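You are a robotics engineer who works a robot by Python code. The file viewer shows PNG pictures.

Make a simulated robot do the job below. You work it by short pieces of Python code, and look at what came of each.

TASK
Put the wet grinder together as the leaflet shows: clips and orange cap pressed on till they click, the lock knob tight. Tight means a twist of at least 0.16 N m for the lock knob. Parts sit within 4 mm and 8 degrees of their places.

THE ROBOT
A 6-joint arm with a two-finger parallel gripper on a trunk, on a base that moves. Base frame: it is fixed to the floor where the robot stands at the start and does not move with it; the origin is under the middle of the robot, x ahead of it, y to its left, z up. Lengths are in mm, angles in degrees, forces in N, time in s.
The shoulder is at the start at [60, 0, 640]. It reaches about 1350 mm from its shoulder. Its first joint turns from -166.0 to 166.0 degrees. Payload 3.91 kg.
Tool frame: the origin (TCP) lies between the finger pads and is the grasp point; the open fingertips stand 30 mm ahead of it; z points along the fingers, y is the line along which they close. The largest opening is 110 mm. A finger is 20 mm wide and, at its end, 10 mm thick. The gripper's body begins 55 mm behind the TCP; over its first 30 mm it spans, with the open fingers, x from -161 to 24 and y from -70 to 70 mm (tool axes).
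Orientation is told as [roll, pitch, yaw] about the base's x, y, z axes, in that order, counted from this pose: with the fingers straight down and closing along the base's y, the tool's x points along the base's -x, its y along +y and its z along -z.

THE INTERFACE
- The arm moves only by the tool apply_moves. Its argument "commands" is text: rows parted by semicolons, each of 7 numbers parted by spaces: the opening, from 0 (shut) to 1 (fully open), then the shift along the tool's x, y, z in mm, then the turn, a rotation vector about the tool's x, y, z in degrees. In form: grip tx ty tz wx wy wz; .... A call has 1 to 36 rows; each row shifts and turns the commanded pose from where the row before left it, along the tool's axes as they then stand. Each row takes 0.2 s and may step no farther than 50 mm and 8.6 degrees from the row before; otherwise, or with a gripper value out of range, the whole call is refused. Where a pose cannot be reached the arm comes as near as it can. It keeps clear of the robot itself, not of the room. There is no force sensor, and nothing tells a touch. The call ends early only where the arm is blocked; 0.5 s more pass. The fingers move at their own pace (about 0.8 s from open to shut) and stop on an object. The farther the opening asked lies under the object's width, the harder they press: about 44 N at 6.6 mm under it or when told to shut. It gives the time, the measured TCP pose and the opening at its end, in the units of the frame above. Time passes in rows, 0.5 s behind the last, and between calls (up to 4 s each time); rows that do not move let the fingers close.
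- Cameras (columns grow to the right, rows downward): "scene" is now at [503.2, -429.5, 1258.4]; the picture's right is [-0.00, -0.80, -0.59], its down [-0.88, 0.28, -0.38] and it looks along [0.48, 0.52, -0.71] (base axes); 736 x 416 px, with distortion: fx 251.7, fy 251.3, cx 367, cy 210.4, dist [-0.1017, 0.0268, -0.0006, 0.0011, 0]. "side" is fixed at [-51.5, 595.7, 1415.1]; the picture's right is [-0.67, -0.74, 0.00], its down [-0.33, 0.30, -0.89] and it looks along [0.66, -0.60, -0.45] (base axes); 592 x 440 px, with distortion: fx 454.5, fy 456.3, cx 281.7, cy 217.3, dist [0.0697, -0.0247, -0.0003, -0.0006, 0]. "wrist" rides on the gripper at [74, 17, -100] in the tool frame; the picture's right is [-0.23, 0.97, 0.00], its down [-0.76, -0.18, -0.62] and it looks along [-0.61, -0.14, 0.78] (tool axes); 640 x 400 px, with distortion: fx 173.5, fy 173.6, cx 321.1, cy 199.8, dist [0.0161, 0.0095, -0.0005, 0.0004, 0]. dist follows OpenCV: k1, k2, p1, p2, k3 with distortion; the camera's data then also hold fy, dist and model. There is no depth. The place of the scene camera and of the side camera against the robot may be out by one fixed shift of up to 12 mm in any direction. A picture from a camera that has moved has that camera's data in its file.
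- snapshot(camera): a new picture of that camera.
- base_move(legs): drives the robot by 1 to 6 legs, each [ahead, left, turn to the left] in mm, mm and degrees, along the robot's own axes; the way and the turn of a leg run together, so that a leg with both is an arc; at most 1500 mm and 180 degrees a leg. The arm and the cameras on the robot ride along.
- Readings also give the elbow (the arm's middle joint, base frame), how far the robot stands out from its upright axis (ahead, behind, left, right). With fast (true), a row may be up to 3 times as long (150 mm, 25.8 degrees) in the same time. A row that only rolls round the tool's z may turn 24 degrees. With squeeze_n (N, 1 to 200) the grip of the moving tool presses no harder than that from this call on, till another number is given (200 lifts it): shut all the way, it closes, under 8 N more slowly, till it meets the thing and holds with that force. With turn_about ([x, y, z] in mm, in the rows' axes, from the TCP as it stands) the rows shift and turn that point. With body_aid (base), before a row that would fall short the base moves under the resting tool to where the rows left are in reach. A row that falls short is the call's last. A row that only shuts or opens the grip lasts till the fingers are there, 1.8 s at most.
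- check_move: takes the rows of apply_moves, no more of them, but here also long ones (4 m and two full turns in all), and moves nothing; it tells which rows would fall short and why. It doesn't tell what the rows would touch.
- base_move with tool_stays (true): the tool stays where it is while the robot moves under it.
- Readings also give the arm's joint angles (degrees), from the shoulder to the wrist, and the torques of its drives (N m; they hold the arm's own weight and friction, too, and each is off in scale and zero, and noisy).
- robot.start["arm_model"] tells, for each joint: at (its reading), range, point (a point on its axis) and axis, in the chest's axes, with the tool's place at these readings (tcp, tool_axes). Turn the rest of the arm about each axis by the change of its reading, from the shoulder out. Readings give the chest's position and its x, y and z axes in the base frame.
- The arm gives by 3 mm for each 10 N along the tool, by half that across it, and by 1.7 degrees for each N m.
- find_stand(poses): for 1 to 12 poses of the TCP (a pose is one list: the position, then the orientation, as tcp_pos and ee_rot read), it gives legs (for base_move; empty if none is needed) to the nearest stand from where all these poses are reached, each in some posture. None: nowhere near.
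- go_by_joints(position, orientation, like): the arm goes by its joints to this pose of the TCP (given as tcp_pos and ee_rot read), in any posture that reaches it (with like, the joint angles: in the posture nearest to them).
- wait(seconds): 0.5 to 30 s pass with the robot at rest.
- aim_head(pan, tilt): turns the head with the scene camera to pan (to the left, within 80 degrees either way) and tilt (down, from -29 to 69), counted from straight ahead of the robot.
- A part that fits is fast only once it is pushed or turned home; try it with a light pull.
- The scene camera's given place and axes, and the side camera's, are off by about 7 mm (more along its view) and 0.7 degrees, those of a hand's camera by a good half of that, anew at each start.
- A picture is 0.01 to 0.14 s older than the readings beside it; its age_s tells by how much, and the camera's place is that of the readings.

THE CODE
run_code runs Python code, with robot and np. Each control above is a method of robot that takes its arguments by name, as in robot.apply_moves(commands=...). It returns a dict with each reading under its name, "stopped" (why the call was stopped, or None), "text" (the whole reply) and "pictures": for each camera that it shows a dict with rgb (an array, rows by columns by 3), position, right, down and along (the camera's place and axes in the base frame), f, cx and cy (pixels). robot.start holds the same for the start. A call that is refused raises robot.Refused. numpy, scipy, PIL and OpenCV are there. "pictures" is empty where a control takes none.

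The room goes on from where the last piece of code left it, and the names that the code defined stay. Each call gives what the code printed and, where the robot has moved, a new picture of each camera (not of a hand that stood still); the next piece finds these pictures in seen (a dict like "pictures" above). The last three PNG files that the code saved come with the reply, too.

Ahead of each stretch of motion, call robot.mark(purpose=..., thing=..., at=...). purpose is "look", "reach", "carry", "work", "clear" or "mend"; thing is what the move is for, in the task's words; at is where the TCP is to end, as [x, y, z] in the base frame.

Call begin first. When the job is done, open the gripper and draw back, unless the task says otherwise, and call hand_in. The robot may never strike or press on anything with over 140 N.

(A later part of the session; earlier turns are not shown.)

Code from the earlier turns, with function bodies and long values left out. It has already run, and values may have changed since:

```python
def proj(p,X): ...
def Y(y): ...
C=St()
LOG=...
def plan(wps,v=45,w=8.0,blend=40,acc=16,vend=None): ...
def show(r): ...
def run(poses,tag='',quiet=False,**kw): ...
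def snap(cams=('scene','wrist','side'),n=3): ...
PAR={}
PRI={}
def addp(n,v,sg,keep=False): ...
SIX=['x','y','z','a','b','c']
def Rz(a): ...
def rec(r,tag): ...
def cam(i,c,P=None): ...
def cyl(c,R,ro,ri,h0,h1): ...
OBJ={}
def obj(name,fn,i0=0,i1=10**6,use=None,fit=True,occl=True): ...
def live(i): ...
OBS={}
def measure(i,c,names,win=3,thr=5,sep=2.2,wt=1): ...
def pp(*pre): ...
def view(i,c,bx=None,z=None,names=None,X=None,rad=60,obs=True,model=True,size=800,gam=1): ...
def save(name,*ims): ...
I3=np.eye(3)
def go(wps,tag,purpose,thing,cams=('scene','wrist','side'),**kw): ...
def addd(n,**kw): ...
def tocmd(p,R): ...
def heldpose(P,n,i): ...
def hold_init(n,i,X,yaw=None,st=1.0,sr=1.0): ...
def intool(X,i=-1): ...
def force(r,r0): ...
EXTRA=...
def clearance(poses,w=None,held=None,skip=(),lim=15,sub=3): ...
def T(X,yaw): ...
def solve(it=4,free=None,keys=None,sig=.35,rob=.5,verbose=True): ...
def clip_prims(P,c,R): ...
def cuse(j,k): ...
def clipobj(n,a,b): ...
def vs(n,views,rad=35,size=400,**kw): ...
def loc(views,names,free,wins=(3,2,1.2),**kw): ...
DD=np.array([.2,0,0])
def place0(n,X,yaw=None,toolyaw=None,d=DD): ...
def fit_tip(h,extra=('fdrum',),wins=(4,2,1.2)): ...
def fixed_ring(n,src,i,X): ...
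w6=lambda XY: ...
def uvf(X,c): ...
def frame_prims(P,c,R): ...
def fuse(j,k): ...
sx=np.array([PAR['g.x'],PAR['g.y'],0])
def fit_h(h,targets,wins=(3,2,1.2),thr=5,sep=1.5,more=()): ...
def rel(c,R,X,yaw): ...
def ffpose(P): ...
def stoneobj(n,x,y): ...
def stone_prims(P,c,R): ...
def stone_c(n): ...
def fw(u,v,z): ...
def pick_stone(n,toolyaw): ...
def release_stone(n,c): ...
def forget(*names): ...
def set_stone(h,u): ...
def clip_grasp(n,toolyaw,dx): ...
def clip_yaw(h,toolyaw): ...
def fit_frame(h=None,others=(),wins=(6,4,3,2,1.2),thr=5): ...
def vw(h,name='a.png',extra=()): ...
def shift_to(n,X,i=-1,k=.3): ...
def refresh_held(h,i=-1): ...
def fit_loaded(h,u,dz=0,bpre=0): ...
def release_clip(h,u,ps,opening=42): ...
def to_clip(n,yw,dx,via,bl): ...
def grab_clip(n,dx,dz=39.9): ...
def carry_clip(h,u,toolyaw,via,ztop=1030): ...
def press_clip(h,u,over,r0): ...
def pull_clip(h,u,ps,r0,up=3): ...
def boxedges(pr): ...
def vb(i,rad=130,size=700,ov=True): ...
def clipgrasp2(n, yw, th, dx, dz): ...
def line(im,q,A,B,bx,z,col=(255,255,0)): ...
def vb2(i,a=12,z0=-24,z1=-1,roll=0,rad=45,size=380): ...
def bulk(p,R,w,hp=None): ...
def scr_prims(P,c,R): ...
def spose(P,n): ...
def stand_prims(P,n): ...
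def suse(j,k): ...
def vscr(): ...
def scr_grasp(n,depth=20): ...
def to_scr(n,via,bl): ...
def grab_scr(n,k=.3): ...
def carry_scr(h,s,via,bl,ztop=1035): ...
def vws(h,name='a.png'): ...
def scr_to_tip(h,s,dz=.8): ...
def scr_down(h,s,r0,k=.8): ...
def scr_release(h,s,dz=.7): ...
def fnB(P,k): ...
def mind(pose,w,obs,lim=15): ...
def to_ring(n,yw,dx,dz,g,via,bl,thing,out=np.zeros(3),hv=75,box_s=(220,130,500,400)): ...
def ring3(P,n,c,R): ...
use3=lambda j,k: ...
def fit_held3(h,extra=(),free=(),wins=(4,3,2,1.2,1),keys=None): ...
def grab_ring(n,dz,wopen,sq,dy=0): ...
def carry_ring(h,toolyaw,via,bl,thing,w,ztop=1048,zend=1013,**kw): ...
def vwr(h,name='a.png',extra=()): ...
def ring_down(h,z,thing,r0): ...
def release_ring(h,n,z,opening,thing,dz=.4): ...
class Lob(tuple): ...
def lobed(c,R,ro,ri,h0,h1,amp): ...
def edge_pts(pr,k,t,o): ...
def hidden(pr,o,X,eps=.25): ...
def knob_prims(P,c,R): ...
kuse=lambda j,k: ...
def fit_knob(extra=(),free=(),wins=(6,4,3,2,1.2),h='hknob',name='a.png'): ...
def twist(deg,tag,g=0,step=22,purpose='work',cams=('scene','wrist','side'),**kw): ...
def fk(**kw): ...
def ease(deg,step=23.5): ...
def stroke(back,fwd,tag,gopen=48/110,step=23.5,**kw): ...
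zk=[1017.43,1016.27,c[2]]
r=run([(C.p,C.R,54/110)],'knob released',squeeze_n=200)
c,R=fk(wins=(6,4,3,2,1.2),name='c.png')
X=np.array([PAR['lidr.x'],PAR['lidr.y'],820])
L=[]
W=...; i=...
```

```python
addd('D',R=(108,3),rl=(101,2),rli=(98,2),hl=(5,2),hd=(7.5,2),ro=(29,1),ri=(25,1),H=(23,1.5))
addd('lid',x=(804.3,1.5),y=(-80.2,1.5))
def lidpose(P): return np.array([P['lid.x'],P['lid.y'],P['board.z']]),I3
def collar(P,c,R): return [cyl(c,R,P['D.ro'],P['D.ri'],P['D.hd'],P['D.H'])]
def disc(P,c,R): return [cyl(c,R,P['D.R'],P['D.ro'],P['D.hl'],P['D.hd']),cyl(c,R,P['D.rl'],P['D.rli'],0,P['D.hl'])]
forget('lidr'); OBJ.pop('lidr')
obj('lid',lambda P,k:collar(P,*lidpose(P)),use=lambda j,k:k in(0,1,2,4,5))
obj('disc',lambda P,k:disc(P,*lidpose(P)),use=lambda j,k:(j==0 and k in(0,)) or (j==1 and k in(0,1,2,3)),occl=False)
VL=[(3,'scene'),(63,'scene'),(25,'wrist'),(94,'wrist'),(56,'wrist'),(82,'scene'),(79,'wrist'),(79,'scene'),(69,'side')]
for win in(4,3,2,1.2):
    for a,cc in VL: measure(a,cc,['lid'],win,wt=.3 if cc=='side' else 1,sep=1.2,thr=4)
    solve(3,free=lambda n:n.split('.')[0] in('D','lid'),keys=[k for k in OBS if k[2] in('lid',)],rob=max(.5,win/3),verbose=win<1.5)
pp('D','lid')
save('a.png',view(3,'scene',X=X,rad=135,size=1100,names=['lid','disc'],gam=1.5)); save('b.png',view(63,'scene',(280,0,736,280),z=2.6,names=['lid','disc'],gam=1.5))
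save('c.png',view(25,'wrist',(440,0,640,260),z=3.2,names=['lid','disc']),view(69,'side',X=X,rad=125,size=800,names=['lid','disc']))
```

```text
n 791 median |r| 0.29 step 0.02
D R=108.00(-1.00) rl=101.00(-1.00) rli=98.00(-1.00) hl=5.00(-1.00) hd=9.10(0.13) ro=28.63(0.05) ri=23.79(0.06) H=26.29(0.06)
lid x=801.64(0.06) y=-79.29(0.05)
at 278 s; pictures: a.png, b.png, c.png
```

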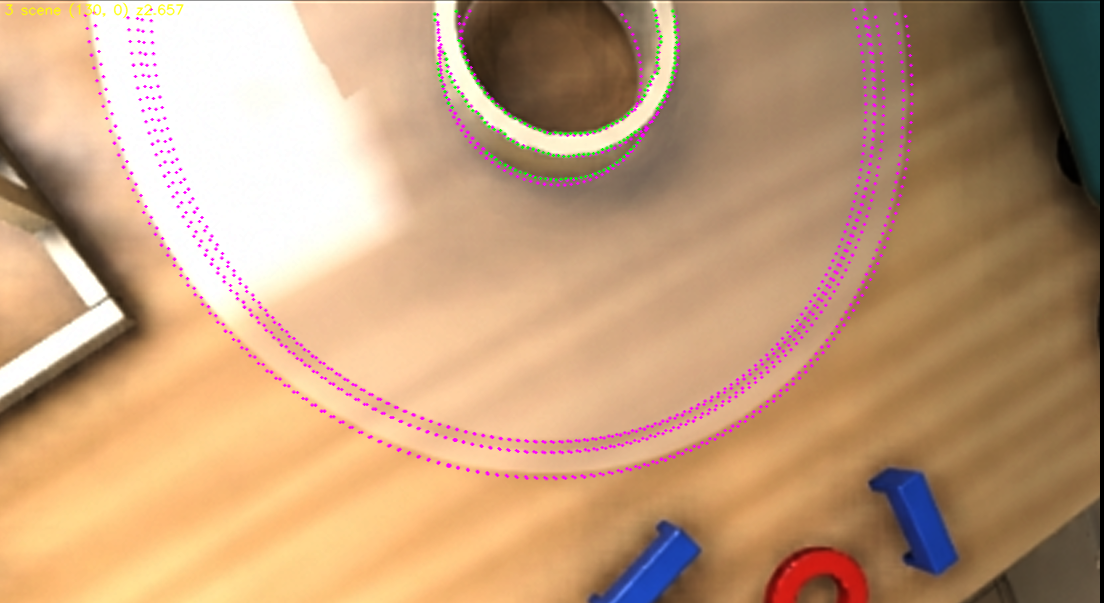

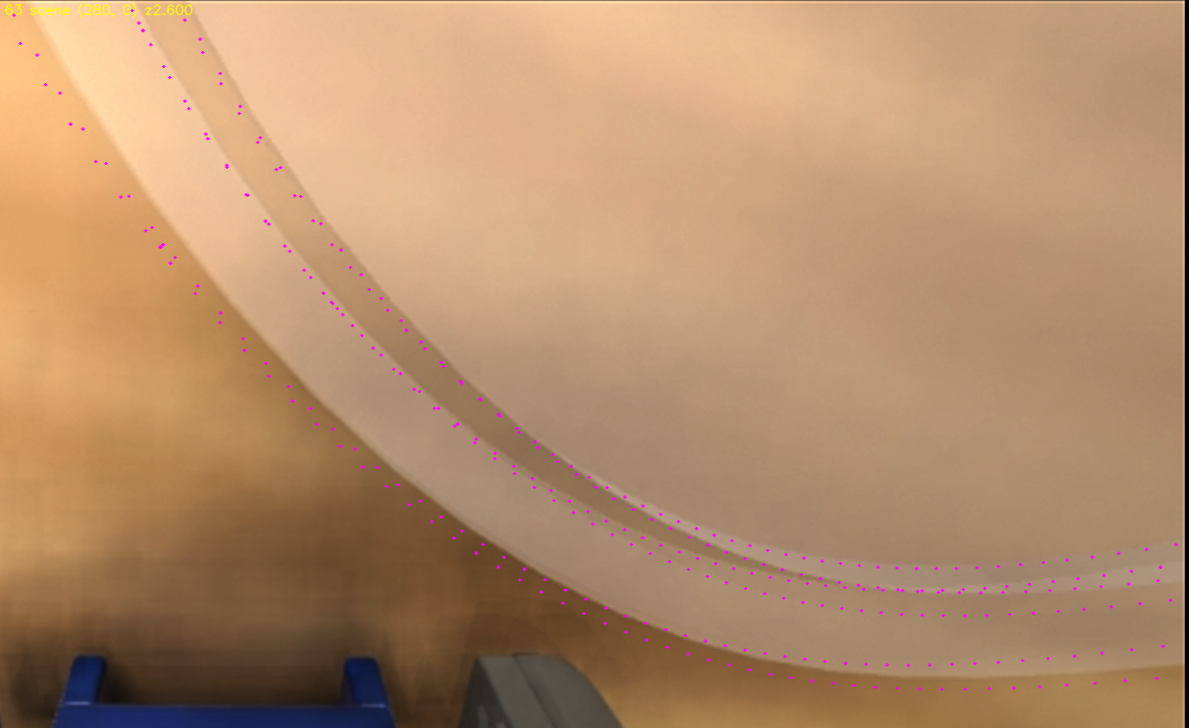

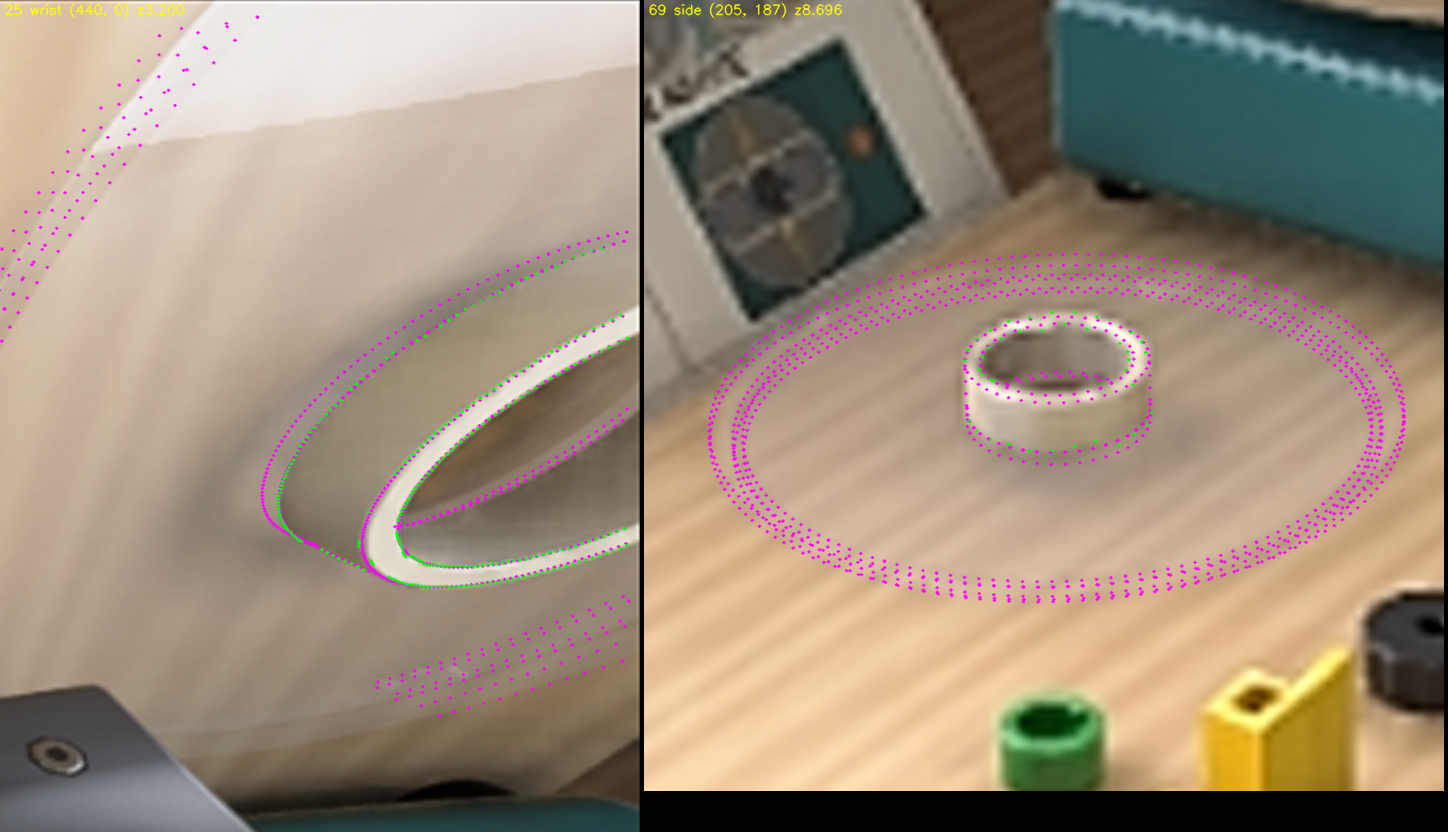

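```python
PAR['D.hd']=11.5; PRI['D.hd']=(11,3); PRI['D.H']=(27,3); PAR['D.R']=106.3; PAR['D.hl']=8; PRI['lid.x']=(801,3); PRI['D.hl']=(8,2); PAR['D.rl']=100.5; PAR['D.rli']=97.5
OBJ['disc']['use']=lambda j,k:(j==0 and k in(0,))
for win in(6,4,3,2,1.2,1.2):
    for a,cc in VL: measure(a,cc,['lid','disc'],win,wt=.3 if cc=='side' else 1,sep=1.2,thr=3)
    solve(4,free=lambda n:n.split('.')[0] in('D','lid'),keys=[k for k in OBS if k[2] in('lid','disc')],rob=max(.5,win/2),verbose=win<1.5)
pp('D','lid')
save('a.png',view(3,'scene',X=X,rad=135,size=1100,names=['lid','disc'],gam=1.5)); save('b.png',view(63,'scene',(280,0,736,280),z=2.6,names=['lid','disc'],gam=1.5))
save('c.png',view(25,'wrist',(440,0,640,260),z=3.2,names=['lid','disc']),view(69,'side',X=X,rad=125,size=800,names=['lid','disc']))
```

```text
n 939 median |r| 0.29 step 0.00
n 932 median |r| 0.30 step 0.00
D R=106.48(0.06) rl=101.00(2.00) rli=98.00(2.00) hl=8.00(2.00) hd=8.93(0.08) ro=28.58(0.04) ri=23.80(0.05) H=26.31(0.05)
lid x=801.61(0.04) y=-79.26(0.04)
at 278 s; pictures: a.png, b.png, c.png
```

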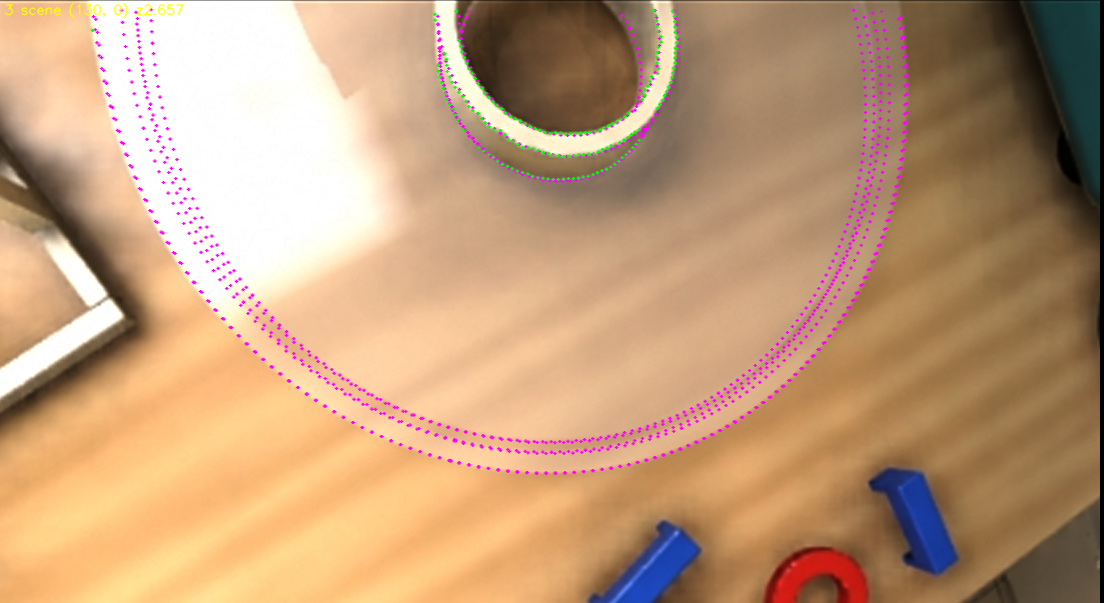

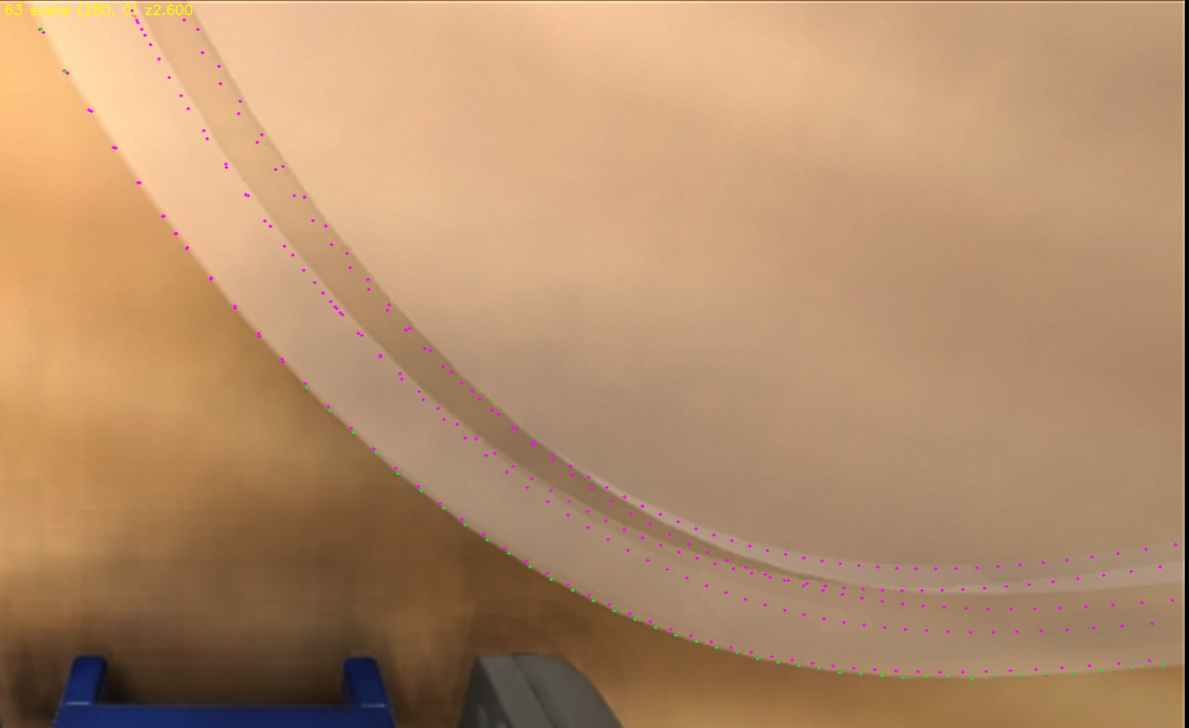

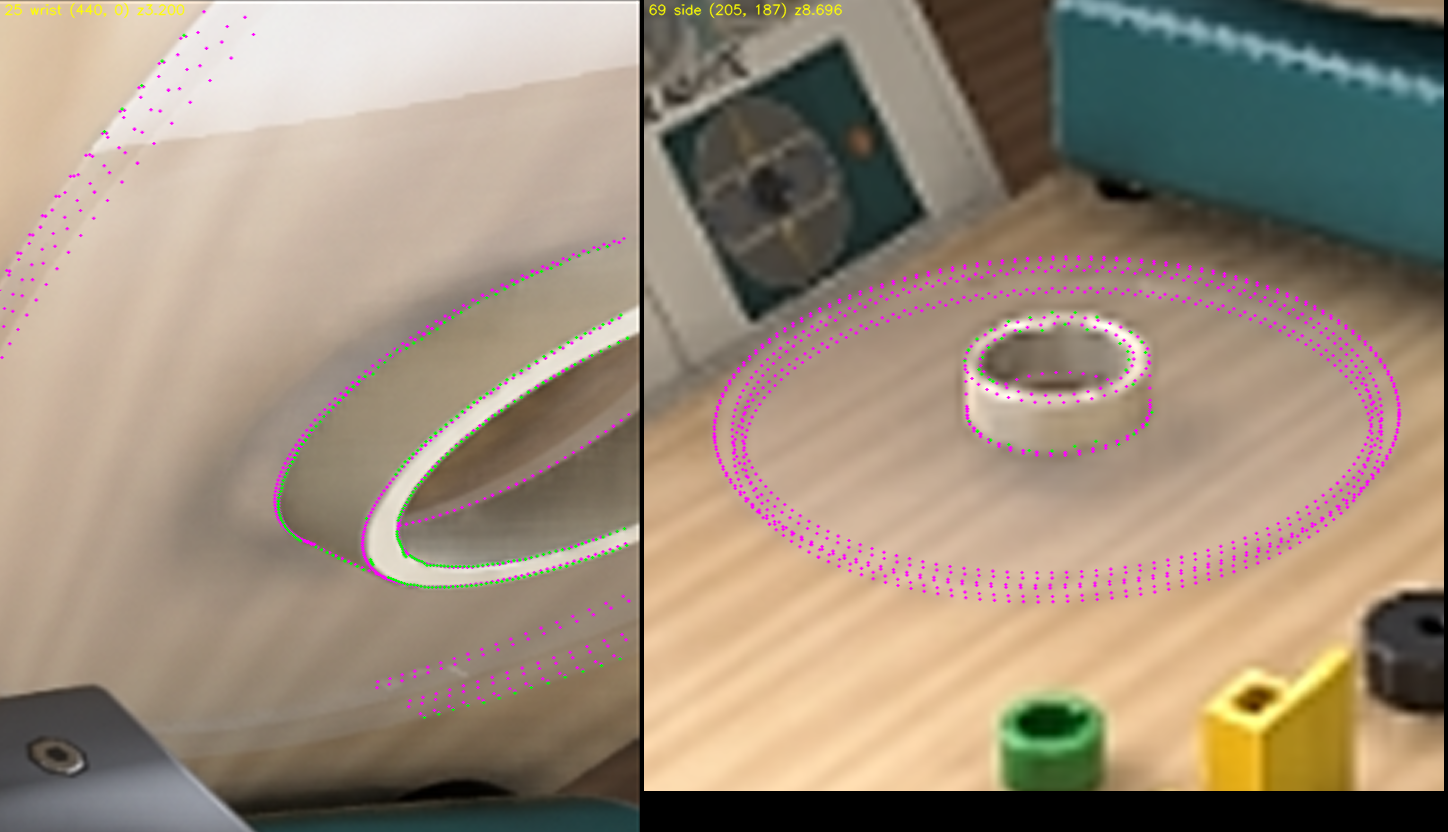

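```python
PAR['D.hl']=5.5; PAR['D.rl']=100.5; PAR['D.rli']=97.5
i=len(LOG)-1; ob={n:OBJ[n]['fn'](PAR,i) for n in live(i) if n not in('pads',)}; ob.update({k:v for k,v in EXTRA.items() if k!='board'})
c=lidpose(PAR)[0]; gp=c+[0,0,42.5]
for yw in(-75,-100,-112,-130,-150): print(yw,mind((gp,Y(yw)),73,ob,45))
yw=-130; g=73/110
via=[(C.p+[0,0,48],C.R,58/110),(*T([815,-135,1075],-124),g)]
wps=via+[(*T(gp+[0,0,80],yw),g),(*tocmd(gp-DD,Y(yw)),g,18)]; bl=[22,80,40]
res=clearance(plan(wps,blend=bl,w=8.4),lim=25); assert all(v[0]>2 or v[1]==0 for k,v in res.items())
r=go(wps,'at lid','reach','lid',blend=bl,w=8.4); i=len(LOG)-1
for win in(8,5,3,2,1.2,1.2):
    for cc in('scene','wrist'): measure(i,cc,['lid','disc','pads'],win,sep=1.5,thr=3)
    solve(3,free=lambda x:x.split('.')[0] in ['e%d'%i]+(['D','lid'] if win<3 else []),keys=[k for k in OBS if k[0]==i or k[2] in('lid','disc')],rob=max(.5,win/3),verbose=win<1.5)
pp('e%d'%i,'D','lid'); print('bottom in tool',intool(lidpose(PAR)[0]))
save('a.png',view(i,'scene',z=2,names=['lid','disc','pads']));save('b.png',view(i,'wrist',(160,20,500,280),z=3.5,names=['lid','disc','pads']))
```

```text
-75 {'finger-lid': 7.9, 'finger-disc': 3.6, 'head-body': 44.6, 'head-fdrum': 31.7, 'head-ffr': 44.9}
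-100 {'finger-lid': 7.9, 'finger-disc': 3.6, 'head-body': 43.6, 'head-fdrum': 33.1}
-112 {'finger-lid': 7.9, 'finger-disc': 3.6}
-130 {'finger-lid': 7.9, 'finger-disc': 3.6}
-150 {'finger-lid': 7.9, 'finger-disc': 3.6}
clearance (16 rows): finger-disc 3.6@15; finger-fknob 6.2@0; finger-lid 7.8@15; finger-board 12.3@15; finger-fgreen 15.9@0; finger-shaft 22.1@0
[114] at lid rows 16 t 282.2 cmd [801.57 -79.3  853.51] [   0.17    0.09 -130.  ] | err [2.93 1.5  3.59] [-0.03  0.26 -0.  ] w 73.2 stop None
   q [0.7, 3.4, 0.0, 109.0, -0.2, 67.5, 129.4] tau [1.59, -28.25, 1.35, -24.8, 0.36, 0.19, 0.04]
n 1898 median |r| 0.28 step 0.01
n 1893 median |r| 0.27 step 0.01
e114 x=1.65(0.06) y=0.04(0.05) z=1.31(0.07) a=-0.12(0.07) b=0.13(0.06) c=0.01(0.10) w=0.02(0.02)
D R=106.46(0.06) rl=101.00(2.00) rli=98.00(2.00) hl=8.00(2.00) hd=9.26(0.07) ro=28.85(0.03) ri=23.84(0.03) H=26.23(0.05)
lid x=801.70(0.05) y=-79.17(0.04)
bottom in tool [-0.71 -1.06 43.81]
at 282 s; pictures: scene, wrist, side, a.png, b.png
```

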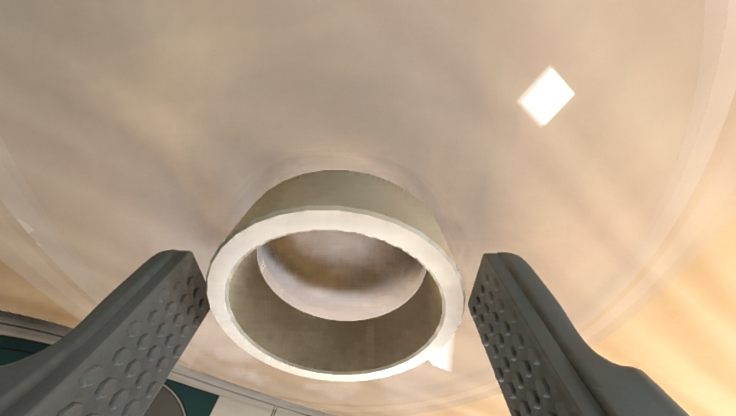

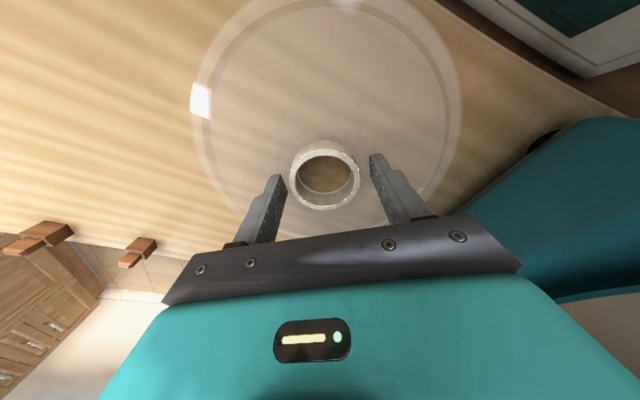

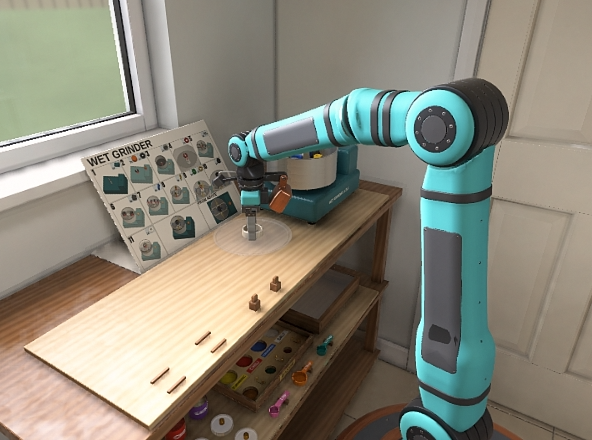

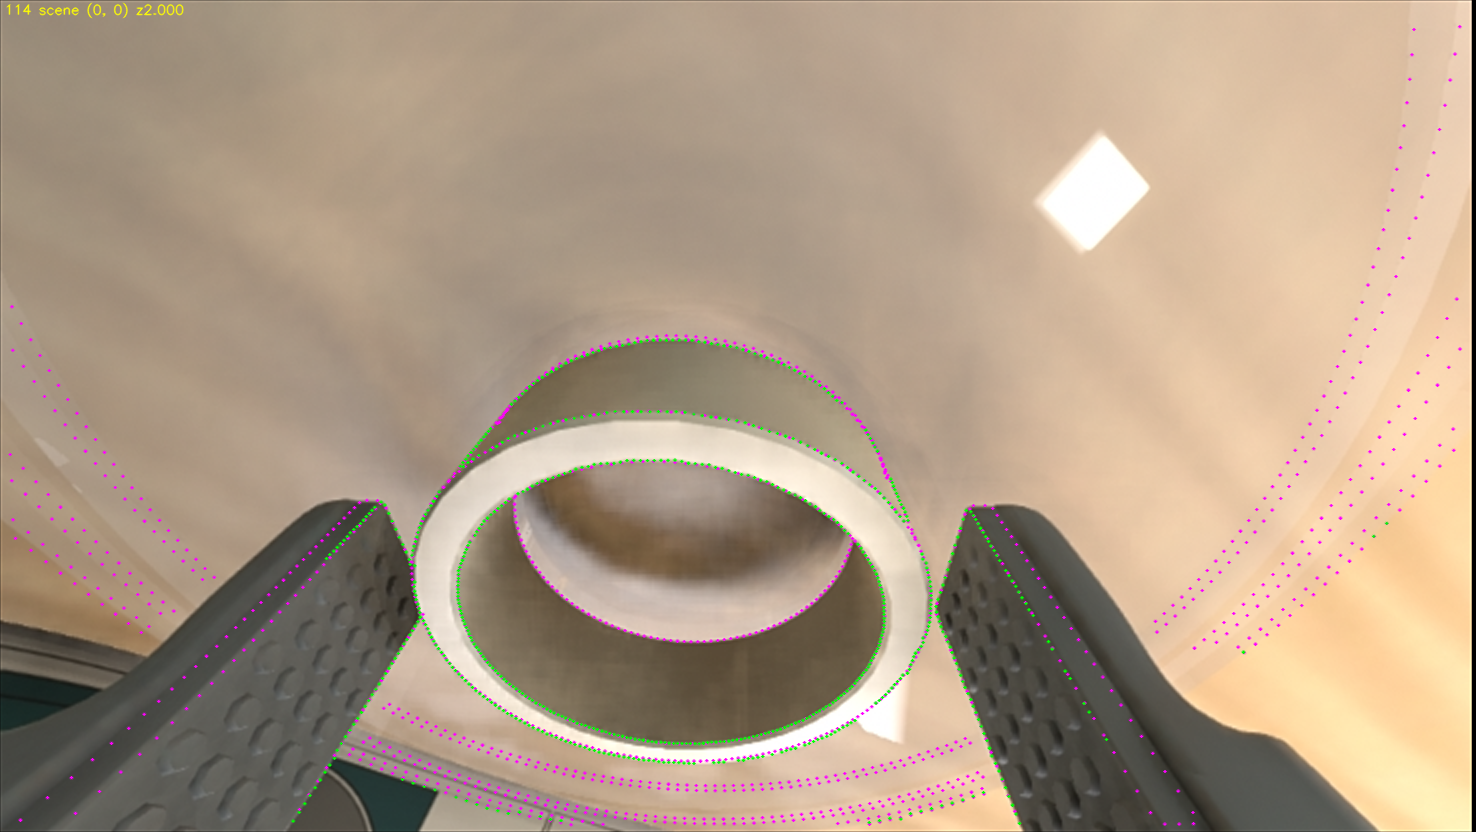

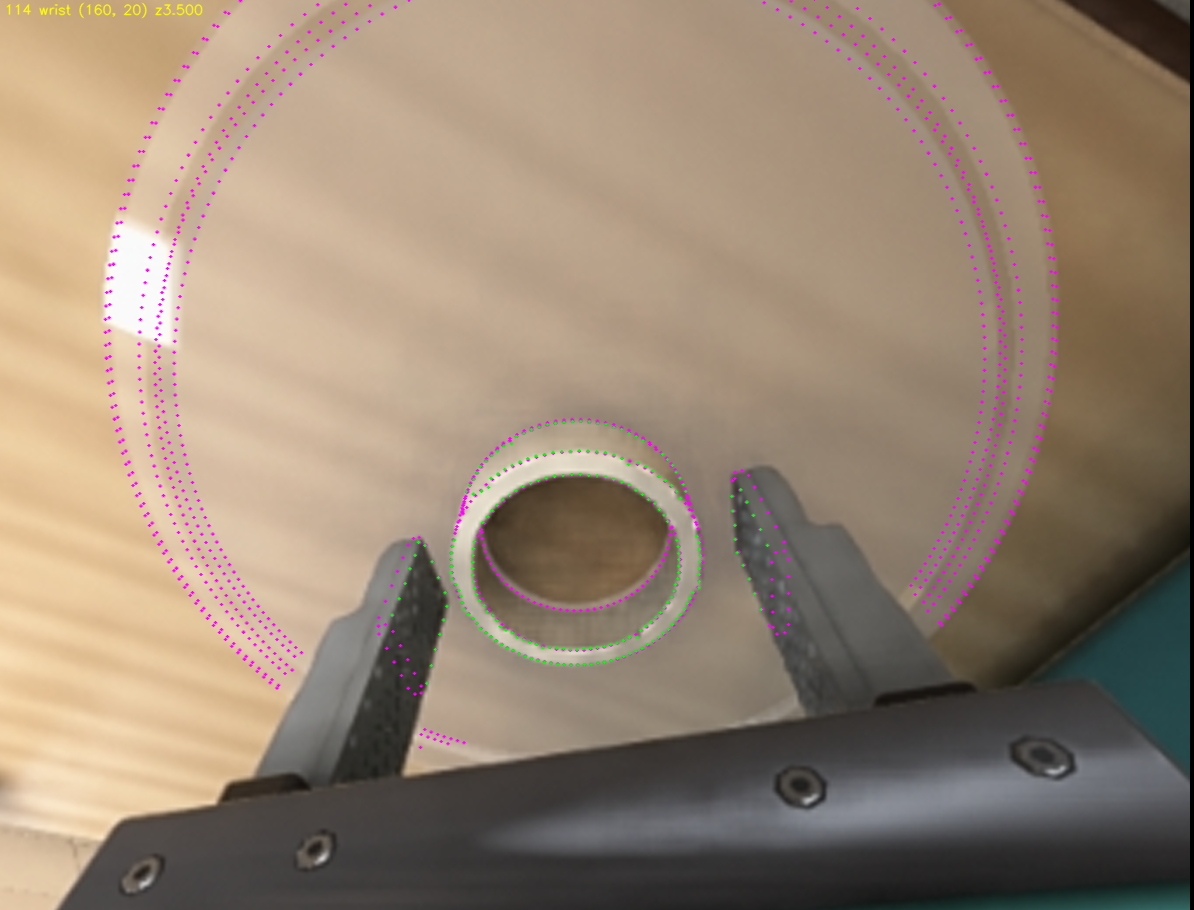

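```python
for k,v in(('hl',6),('rl',100.5),('rli',97.5)): addp('D.'+k,v,0)
pn=C.p+C.R@np.array([-.4,-.6,1.2])
r=run([(pn,C.R,69/110),(pn,C.R,65/110),(pn,C.R,0)],'lid gripped'); snap(('scene','wrist')); i=len(LOG)-1; assert 53<r['gripper_width']<59
for k in SIX: PAR['e%d.%s'%(i,k)]=0 if k in 'xyz' else PAR['e%d.%s'%(i-1,k)]
h='hlid'; OBJ['lid']['i1']=OBJ['disc']['i1']=i-1; hold_init(h,i,lidpose(PAR)[0],sr=1.5)
obj(h,lambda P,k:collar(P,*heldpose(P,'hlid',k)),i0=i,use=OBJ['lid']['use']); obj('hdisc',lambda P,k:disc(P,*heldpose(P,'hlid',k)),i0=i,use=OBJ['disc']['use'],occl=False)
def fit_lid(extra=(),free=(),wins=(6,4,3,2,1.2),dsk=True):
    i=len(LOG)-1; forget('hlid','hdisc',*free)
    for win in wins:
        for cc in('scene','wrist'):
            measure(i,cc,['hlid','pads']+(['hdisc'] if dsk else []),win,sep=1.5,thr=3)
            if extra: measure(i,cc,list(extra),win,sep=1.5,thr=4)
        solve(3,free=lambda x:x.split('.')[0] in('e%d'%i,'hlid',*free),keys=[k for k in OBS if k[0]==i],rob=max(.5,win/3),verbose=win==wins[-1])
    pp('e%d'%i,'hlid',*free); c,R=heldpose(PAR,'hlid',i); print('lid - shaft',c-[sx[0],sx[1],0],'tilt',R[:2,2]*57.3)
    N=['hlid','hdisc','pads',*extra]; save('a.png',view(i,'scene',z=2,names=N));save('b.png',view(i,'wrist',(160,0,500,260),z=3.5,names=N)); return c,R
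fit_lid()
via=[(C.p+[0,0,90],C.R,0),(C.p+[0,0,245],C.R,0)]
wps=via+[(*place0(h,[sx[0],sx[1],1066],toolyaw=-130),0,35),(*place0(h,[sx[0],sx[1],1003],toolyaw=-130),0,16)]; bl=[30,60,20]
P=plan(wps,blend=bl,w=8.4); res=clearance(P,w=57,held='hdisc',skip=('hlid',))
t=np.array([PAR['hlid.'+k] for k in 'xyz'])
for p_,R_,g_ in P: c=p_+R_@t; print((round(float(np.hypot(*(c-sx)[:2])),1),round(float(c[2]))),end=' ')
```

```text
[115] lid gripped rows 3 t 283.4 cmd [800.86 -79.22 852.31] [   0.17    0.09 -130.  ] | err [1.94 1.12 2.39] [ 0.03  0.33 -0.  ] w 57.3 stop None
   q [0.7, 3.4, 0.0, 109.1, -0.1, 67.6, 129.4] tau [2.31, -27.42, 0.34, -25.28, 0.86, 0.62, -0.17]
n 960 median |r| 0.29 step 0.01
e115 x=0.95(0.48) y=-0.47(0.48) z=0.68(0.48) a=-0.02(0.10) b=0.05(0.10) c=-0.00(0.10) w=-0.09(0.02)
hlid x=-0.30(0.04) y=0.03(0.03) z=42.50(0.04) a=-0.08(0.08) b=0.43(0.07) c=0.00(-1.00)
lid - shaft [-61.93 241.66 810.45] tilt [-0.29 -0.26]
clearance (18 rows): held-board 0.9@0; held-fdrum 5.3@17; finger-fknob 8.4@17; held-fknob 8.7@15; held-leaflet 11.6@0; finger-board 14.2@0; held-fgreen 14.4@17; finger-fgreen 14.9@17
(250.0, 819) (250.0, 844) (250.0, 883) (250.0, 928) (250.0, 972) (247.9, 1015) (227.8, 1047) (195.6, 1057) (161.4, 1059) (127.1, 1061) (92.9, 1062) (58.7, 1064) (24.5, 1065) (3.6, 1059) (0.7, 1044) (0.6, 1028) (0.6, 1013) (0.6, 1003)
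at 283 s; pictures: scene, wrist, side, a.png, b.png
```

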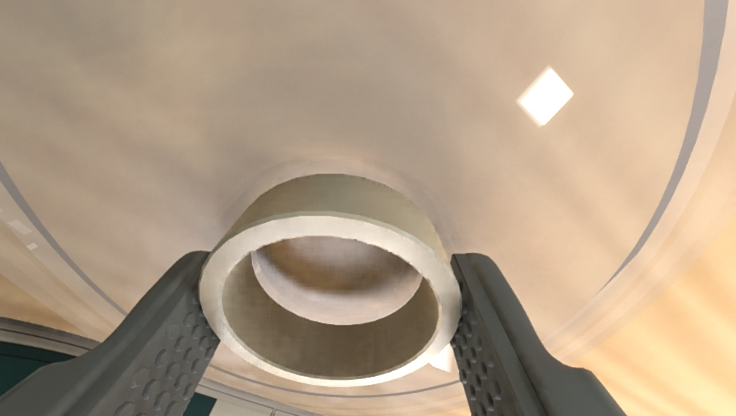

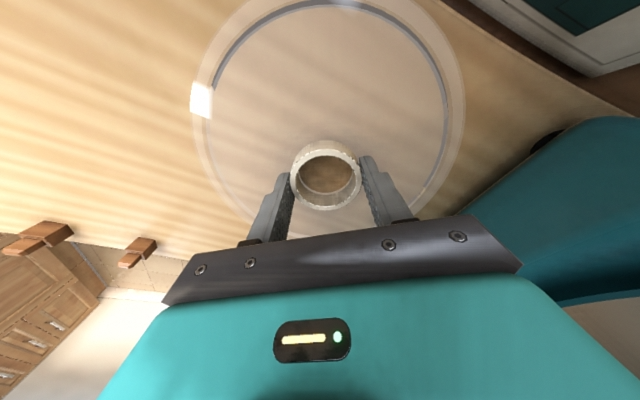

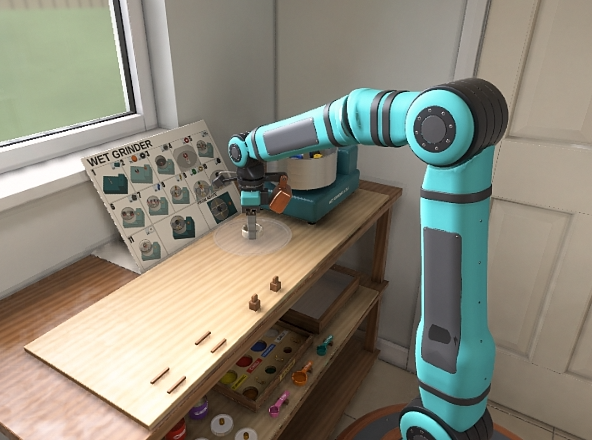

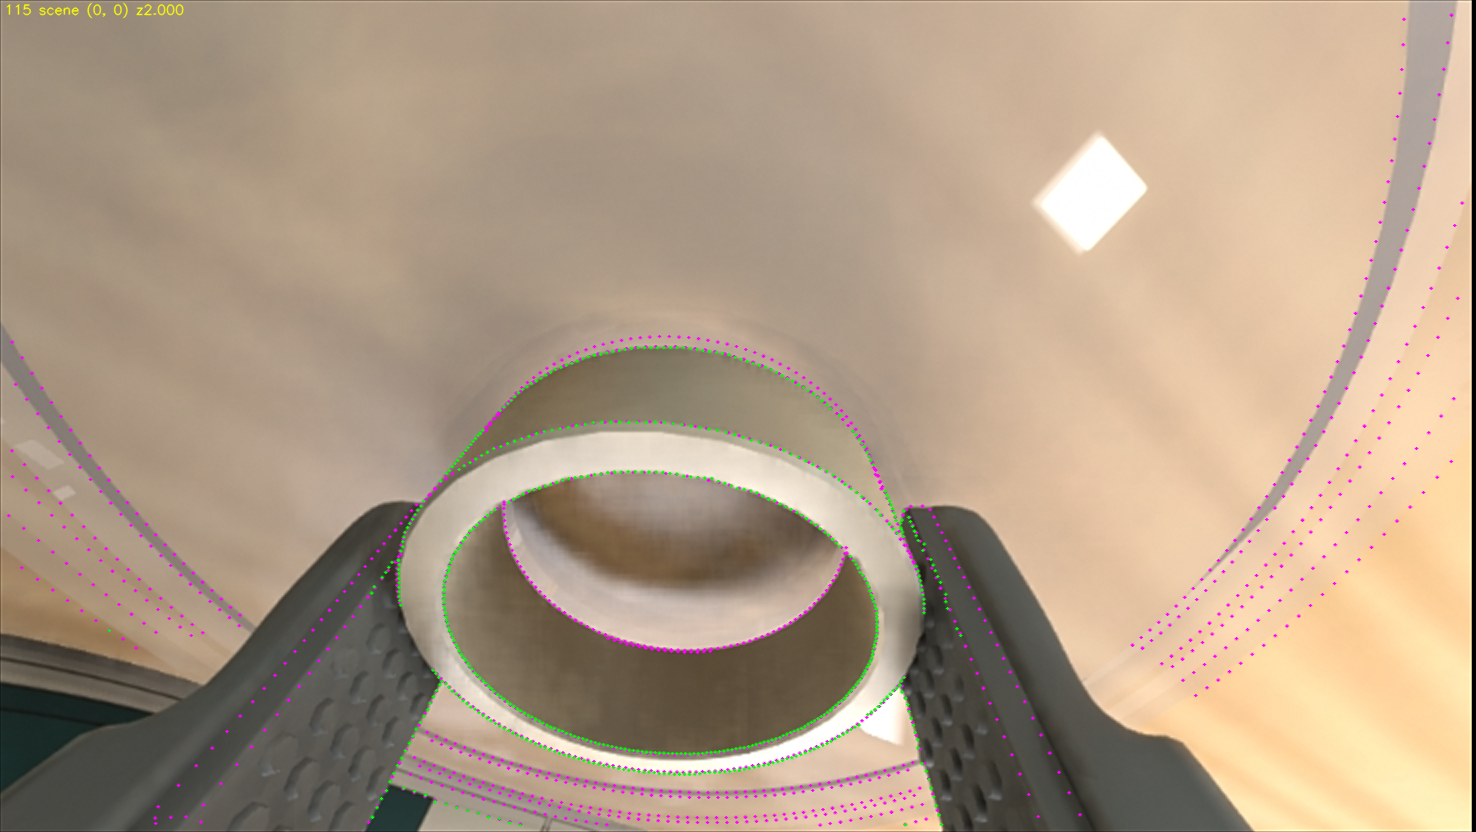

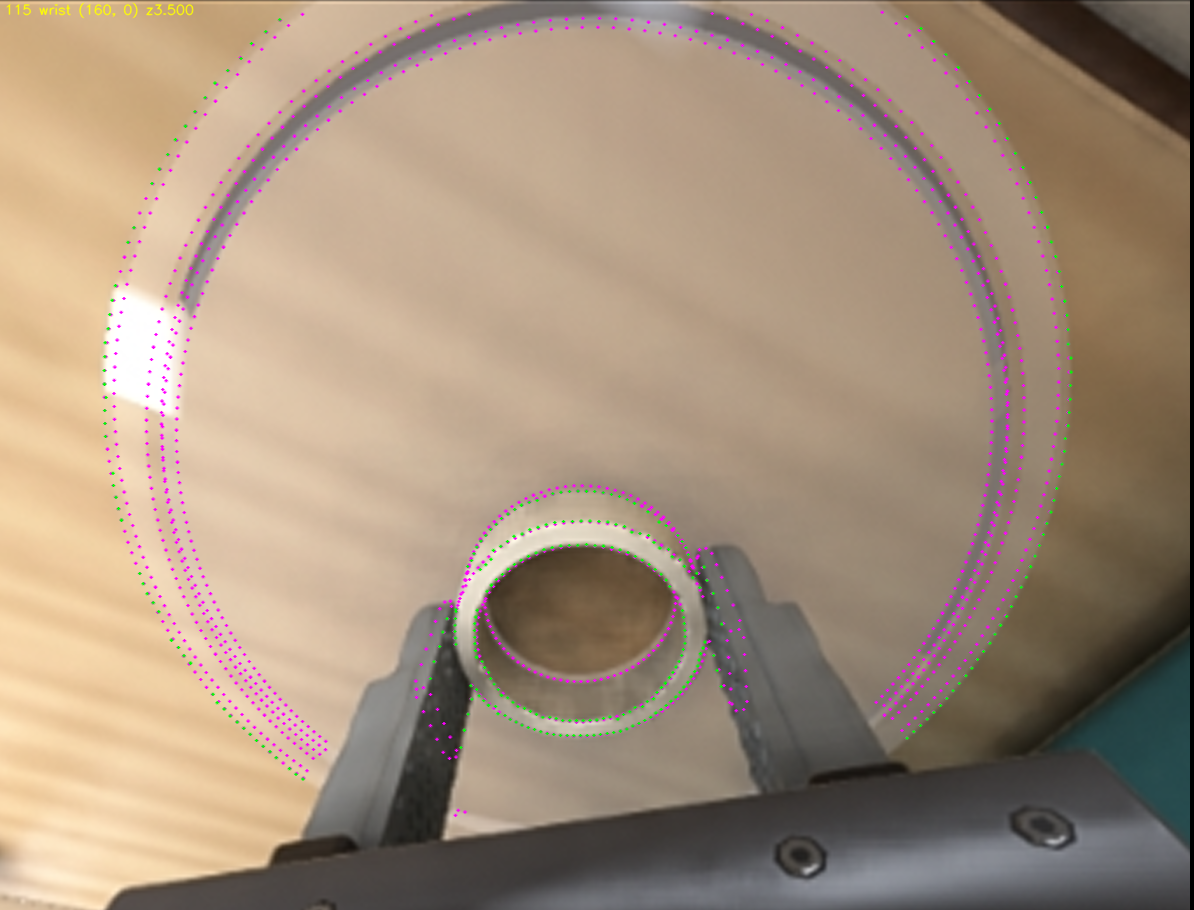

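```python
r=go(wps,'lid over drum','carry','lid',blend=bl,w=8.4)
c,R=fit_lid(extra=('fknob','ffr','fdrum','fgreen'),free=('ffr',),dsk=False)
```

```text
[116] lid over drum rows 18 t 287.7 cmd [ 862.85 -321.21 1045.93] [   0.17    0.09 -130.  ] | err [ 1.15 -0.09  1.97] [-0.02  0.12 -0.  ] w 57.3 stop None
   q [20.6, 11.3, 0.0, 78.9, -0.1, 89.5, 109.4] tau [1.2, -36.64, -0.17, -26.26, 0.42, 0.15, 0.07]
n 1705 median |r| 0.29 step 0.03
e116 x=-0.06(0.04) y=-1.08(0.05) z=0.84(0.03) a=-0.08(0.03) b=-0.23(0.02) c=-0.00(0.09) w=-0.05(0.02)
hlid x=-0.37(0.05) y=0.05(0.04) z=42.46(0.04) a=-0.18(0.12) b=0.34(0.10) c=0.00(-1.00)
ffr x=862.99(0.06) y=-321.33(0.08) z=934.79(0.13) yaw=-71.23(0.11) a=0.66(0.12) b=0.20(0.13)
lid - shaft [  -0.12   -1.2  1003.88] tilt [-0.58 -0.07]
at 288 s; pictures: scene, wrist, side, a.png, b.png
```

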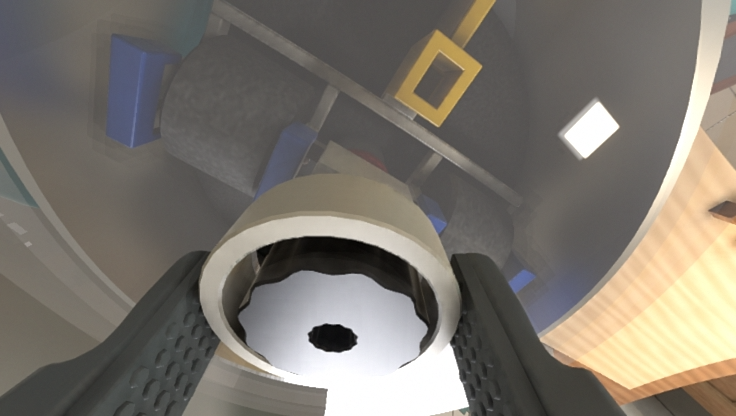

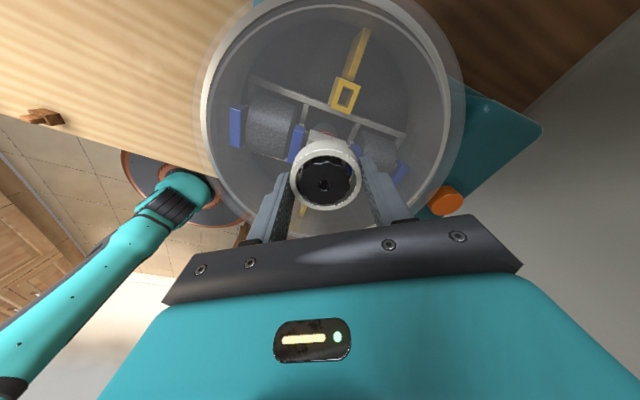

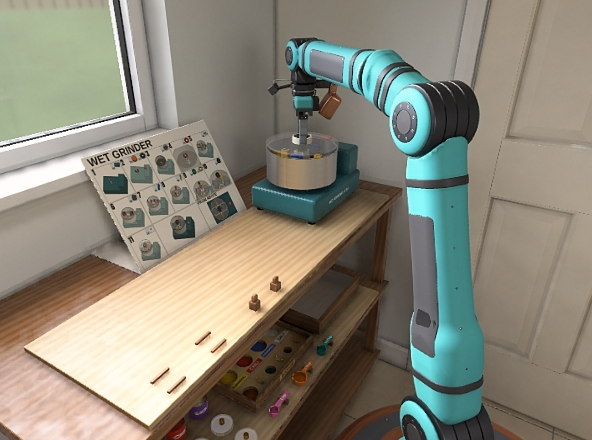

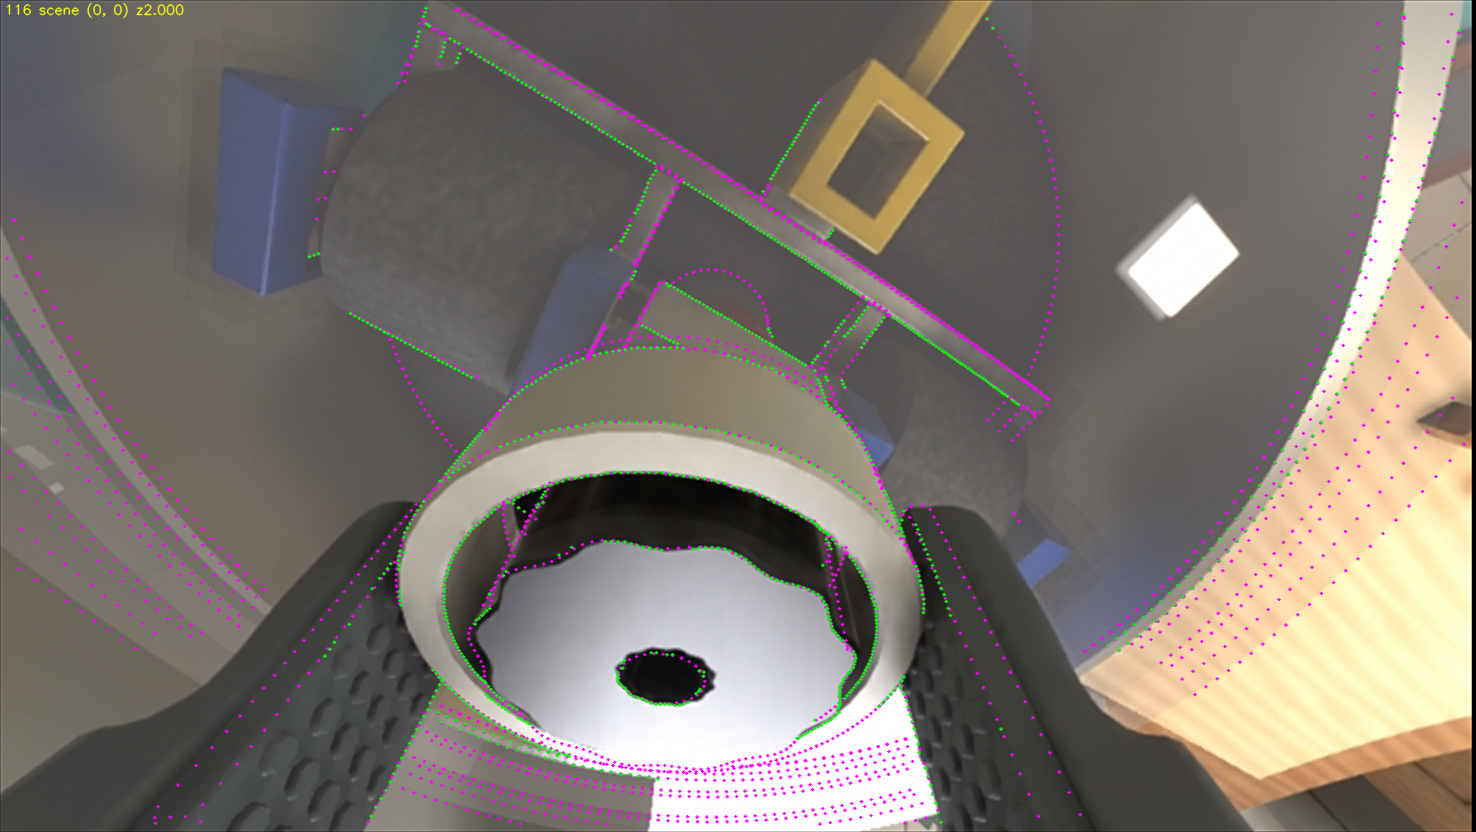

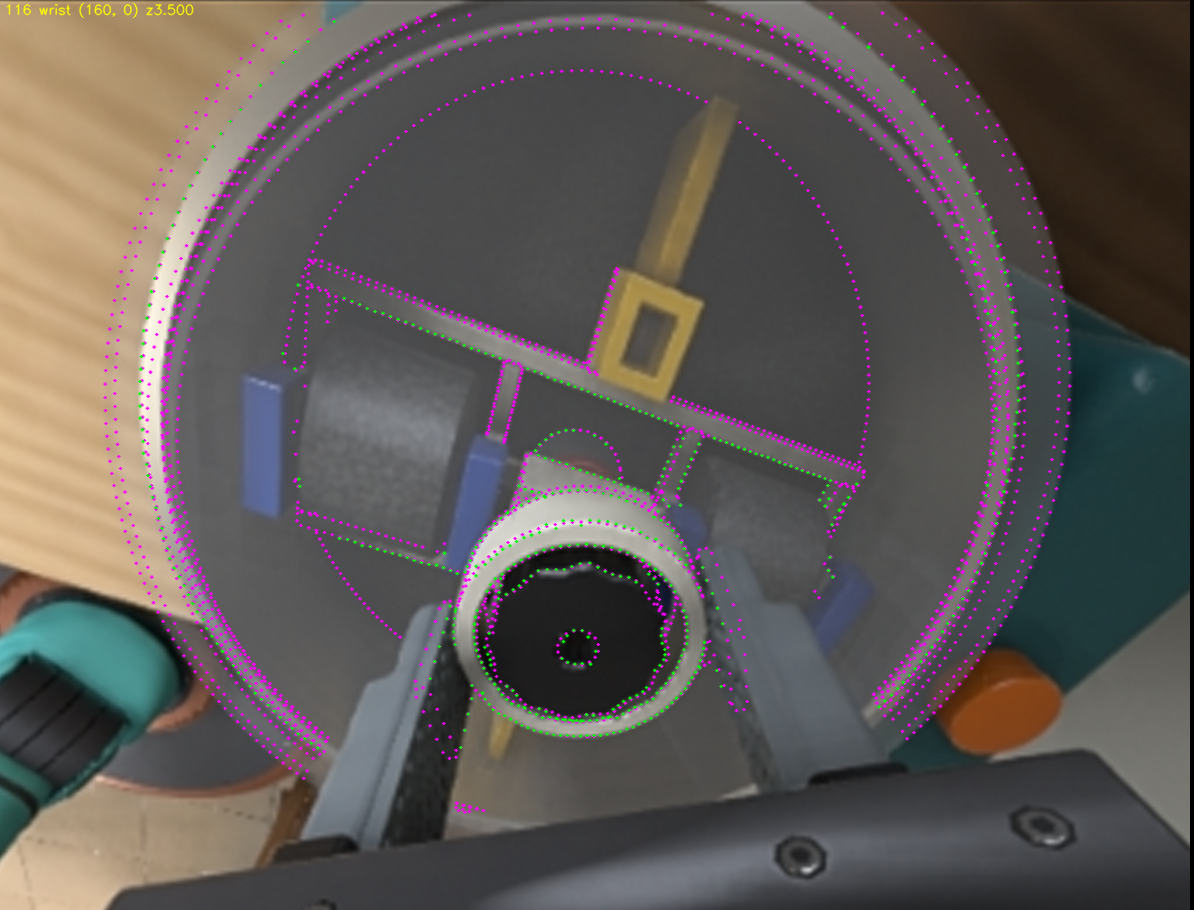

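```python
r0=r; tg=np.array([863.33,-321.8])
p1=shift_to(h,[*tg,999.5],k=.5); p2=shift_to(h,[*tg,989.5],k=.5)
r=go([(p1,C.R,0,4),(p2,C.R,0,4)],'lid down','carry','lid',v=5,acc=5,blend=1.5); force(r,r0)
i=len(LOG)-1; e=np.array(r['tcp_pos'])-C.p; PRI['e%d.z'%i]=(e[2]-1.5,3); PAR['e%d.z'%i]=e[2]-1.5
c,R=fit_lid(extra=('fknob','ffr','fdrum','fgreen'),free=('ffr',),dsk=False)
```

```text
[117] lid down rows 5 t 289.0 cmd [ 862.95 -320.79 1031.97] [   0.17    0.09 -130.  ] | err [1.35 0.79 4.33] [-0.11  0.32  0.1 ] w 57.3 stop None
   q [20.5, 11.3, 0.0, 80.2, -0.1, 88.3, 109.5] tau [0.74, -35.11, 0.58, -23.12, 0.56, 0.42, 0.04]
   force up: elbow 5.7 N, shoulder 2.1 N
n 1680 median |r| 0.27 step 0.02
e117 x=0.39(0.04) y=-1.26(0.03) z=2.72(0.02) a=-0.17(0.03) b=-0.04(0.03) c=0.04(0.09) w=-0.07(0.02)
hlid x=-0.47(0.07) y=-0.08(0.05) z=42.64(0.05) a=0.20(0.13) b=0.04(0.13) c=0.00(-1.00)
ffr x=862.97(0.07) y=-321.62(0.07) z=934.60(0.10) yaw=-71.28(0.11) a=0.06(0.16) b=-0.16(0.10)
lid - shaft [  0.07  -1.02 991.62] tilt [0.08 0.01]
at 289 s; pictures: scene, wrist, side, a.png, b.png
```

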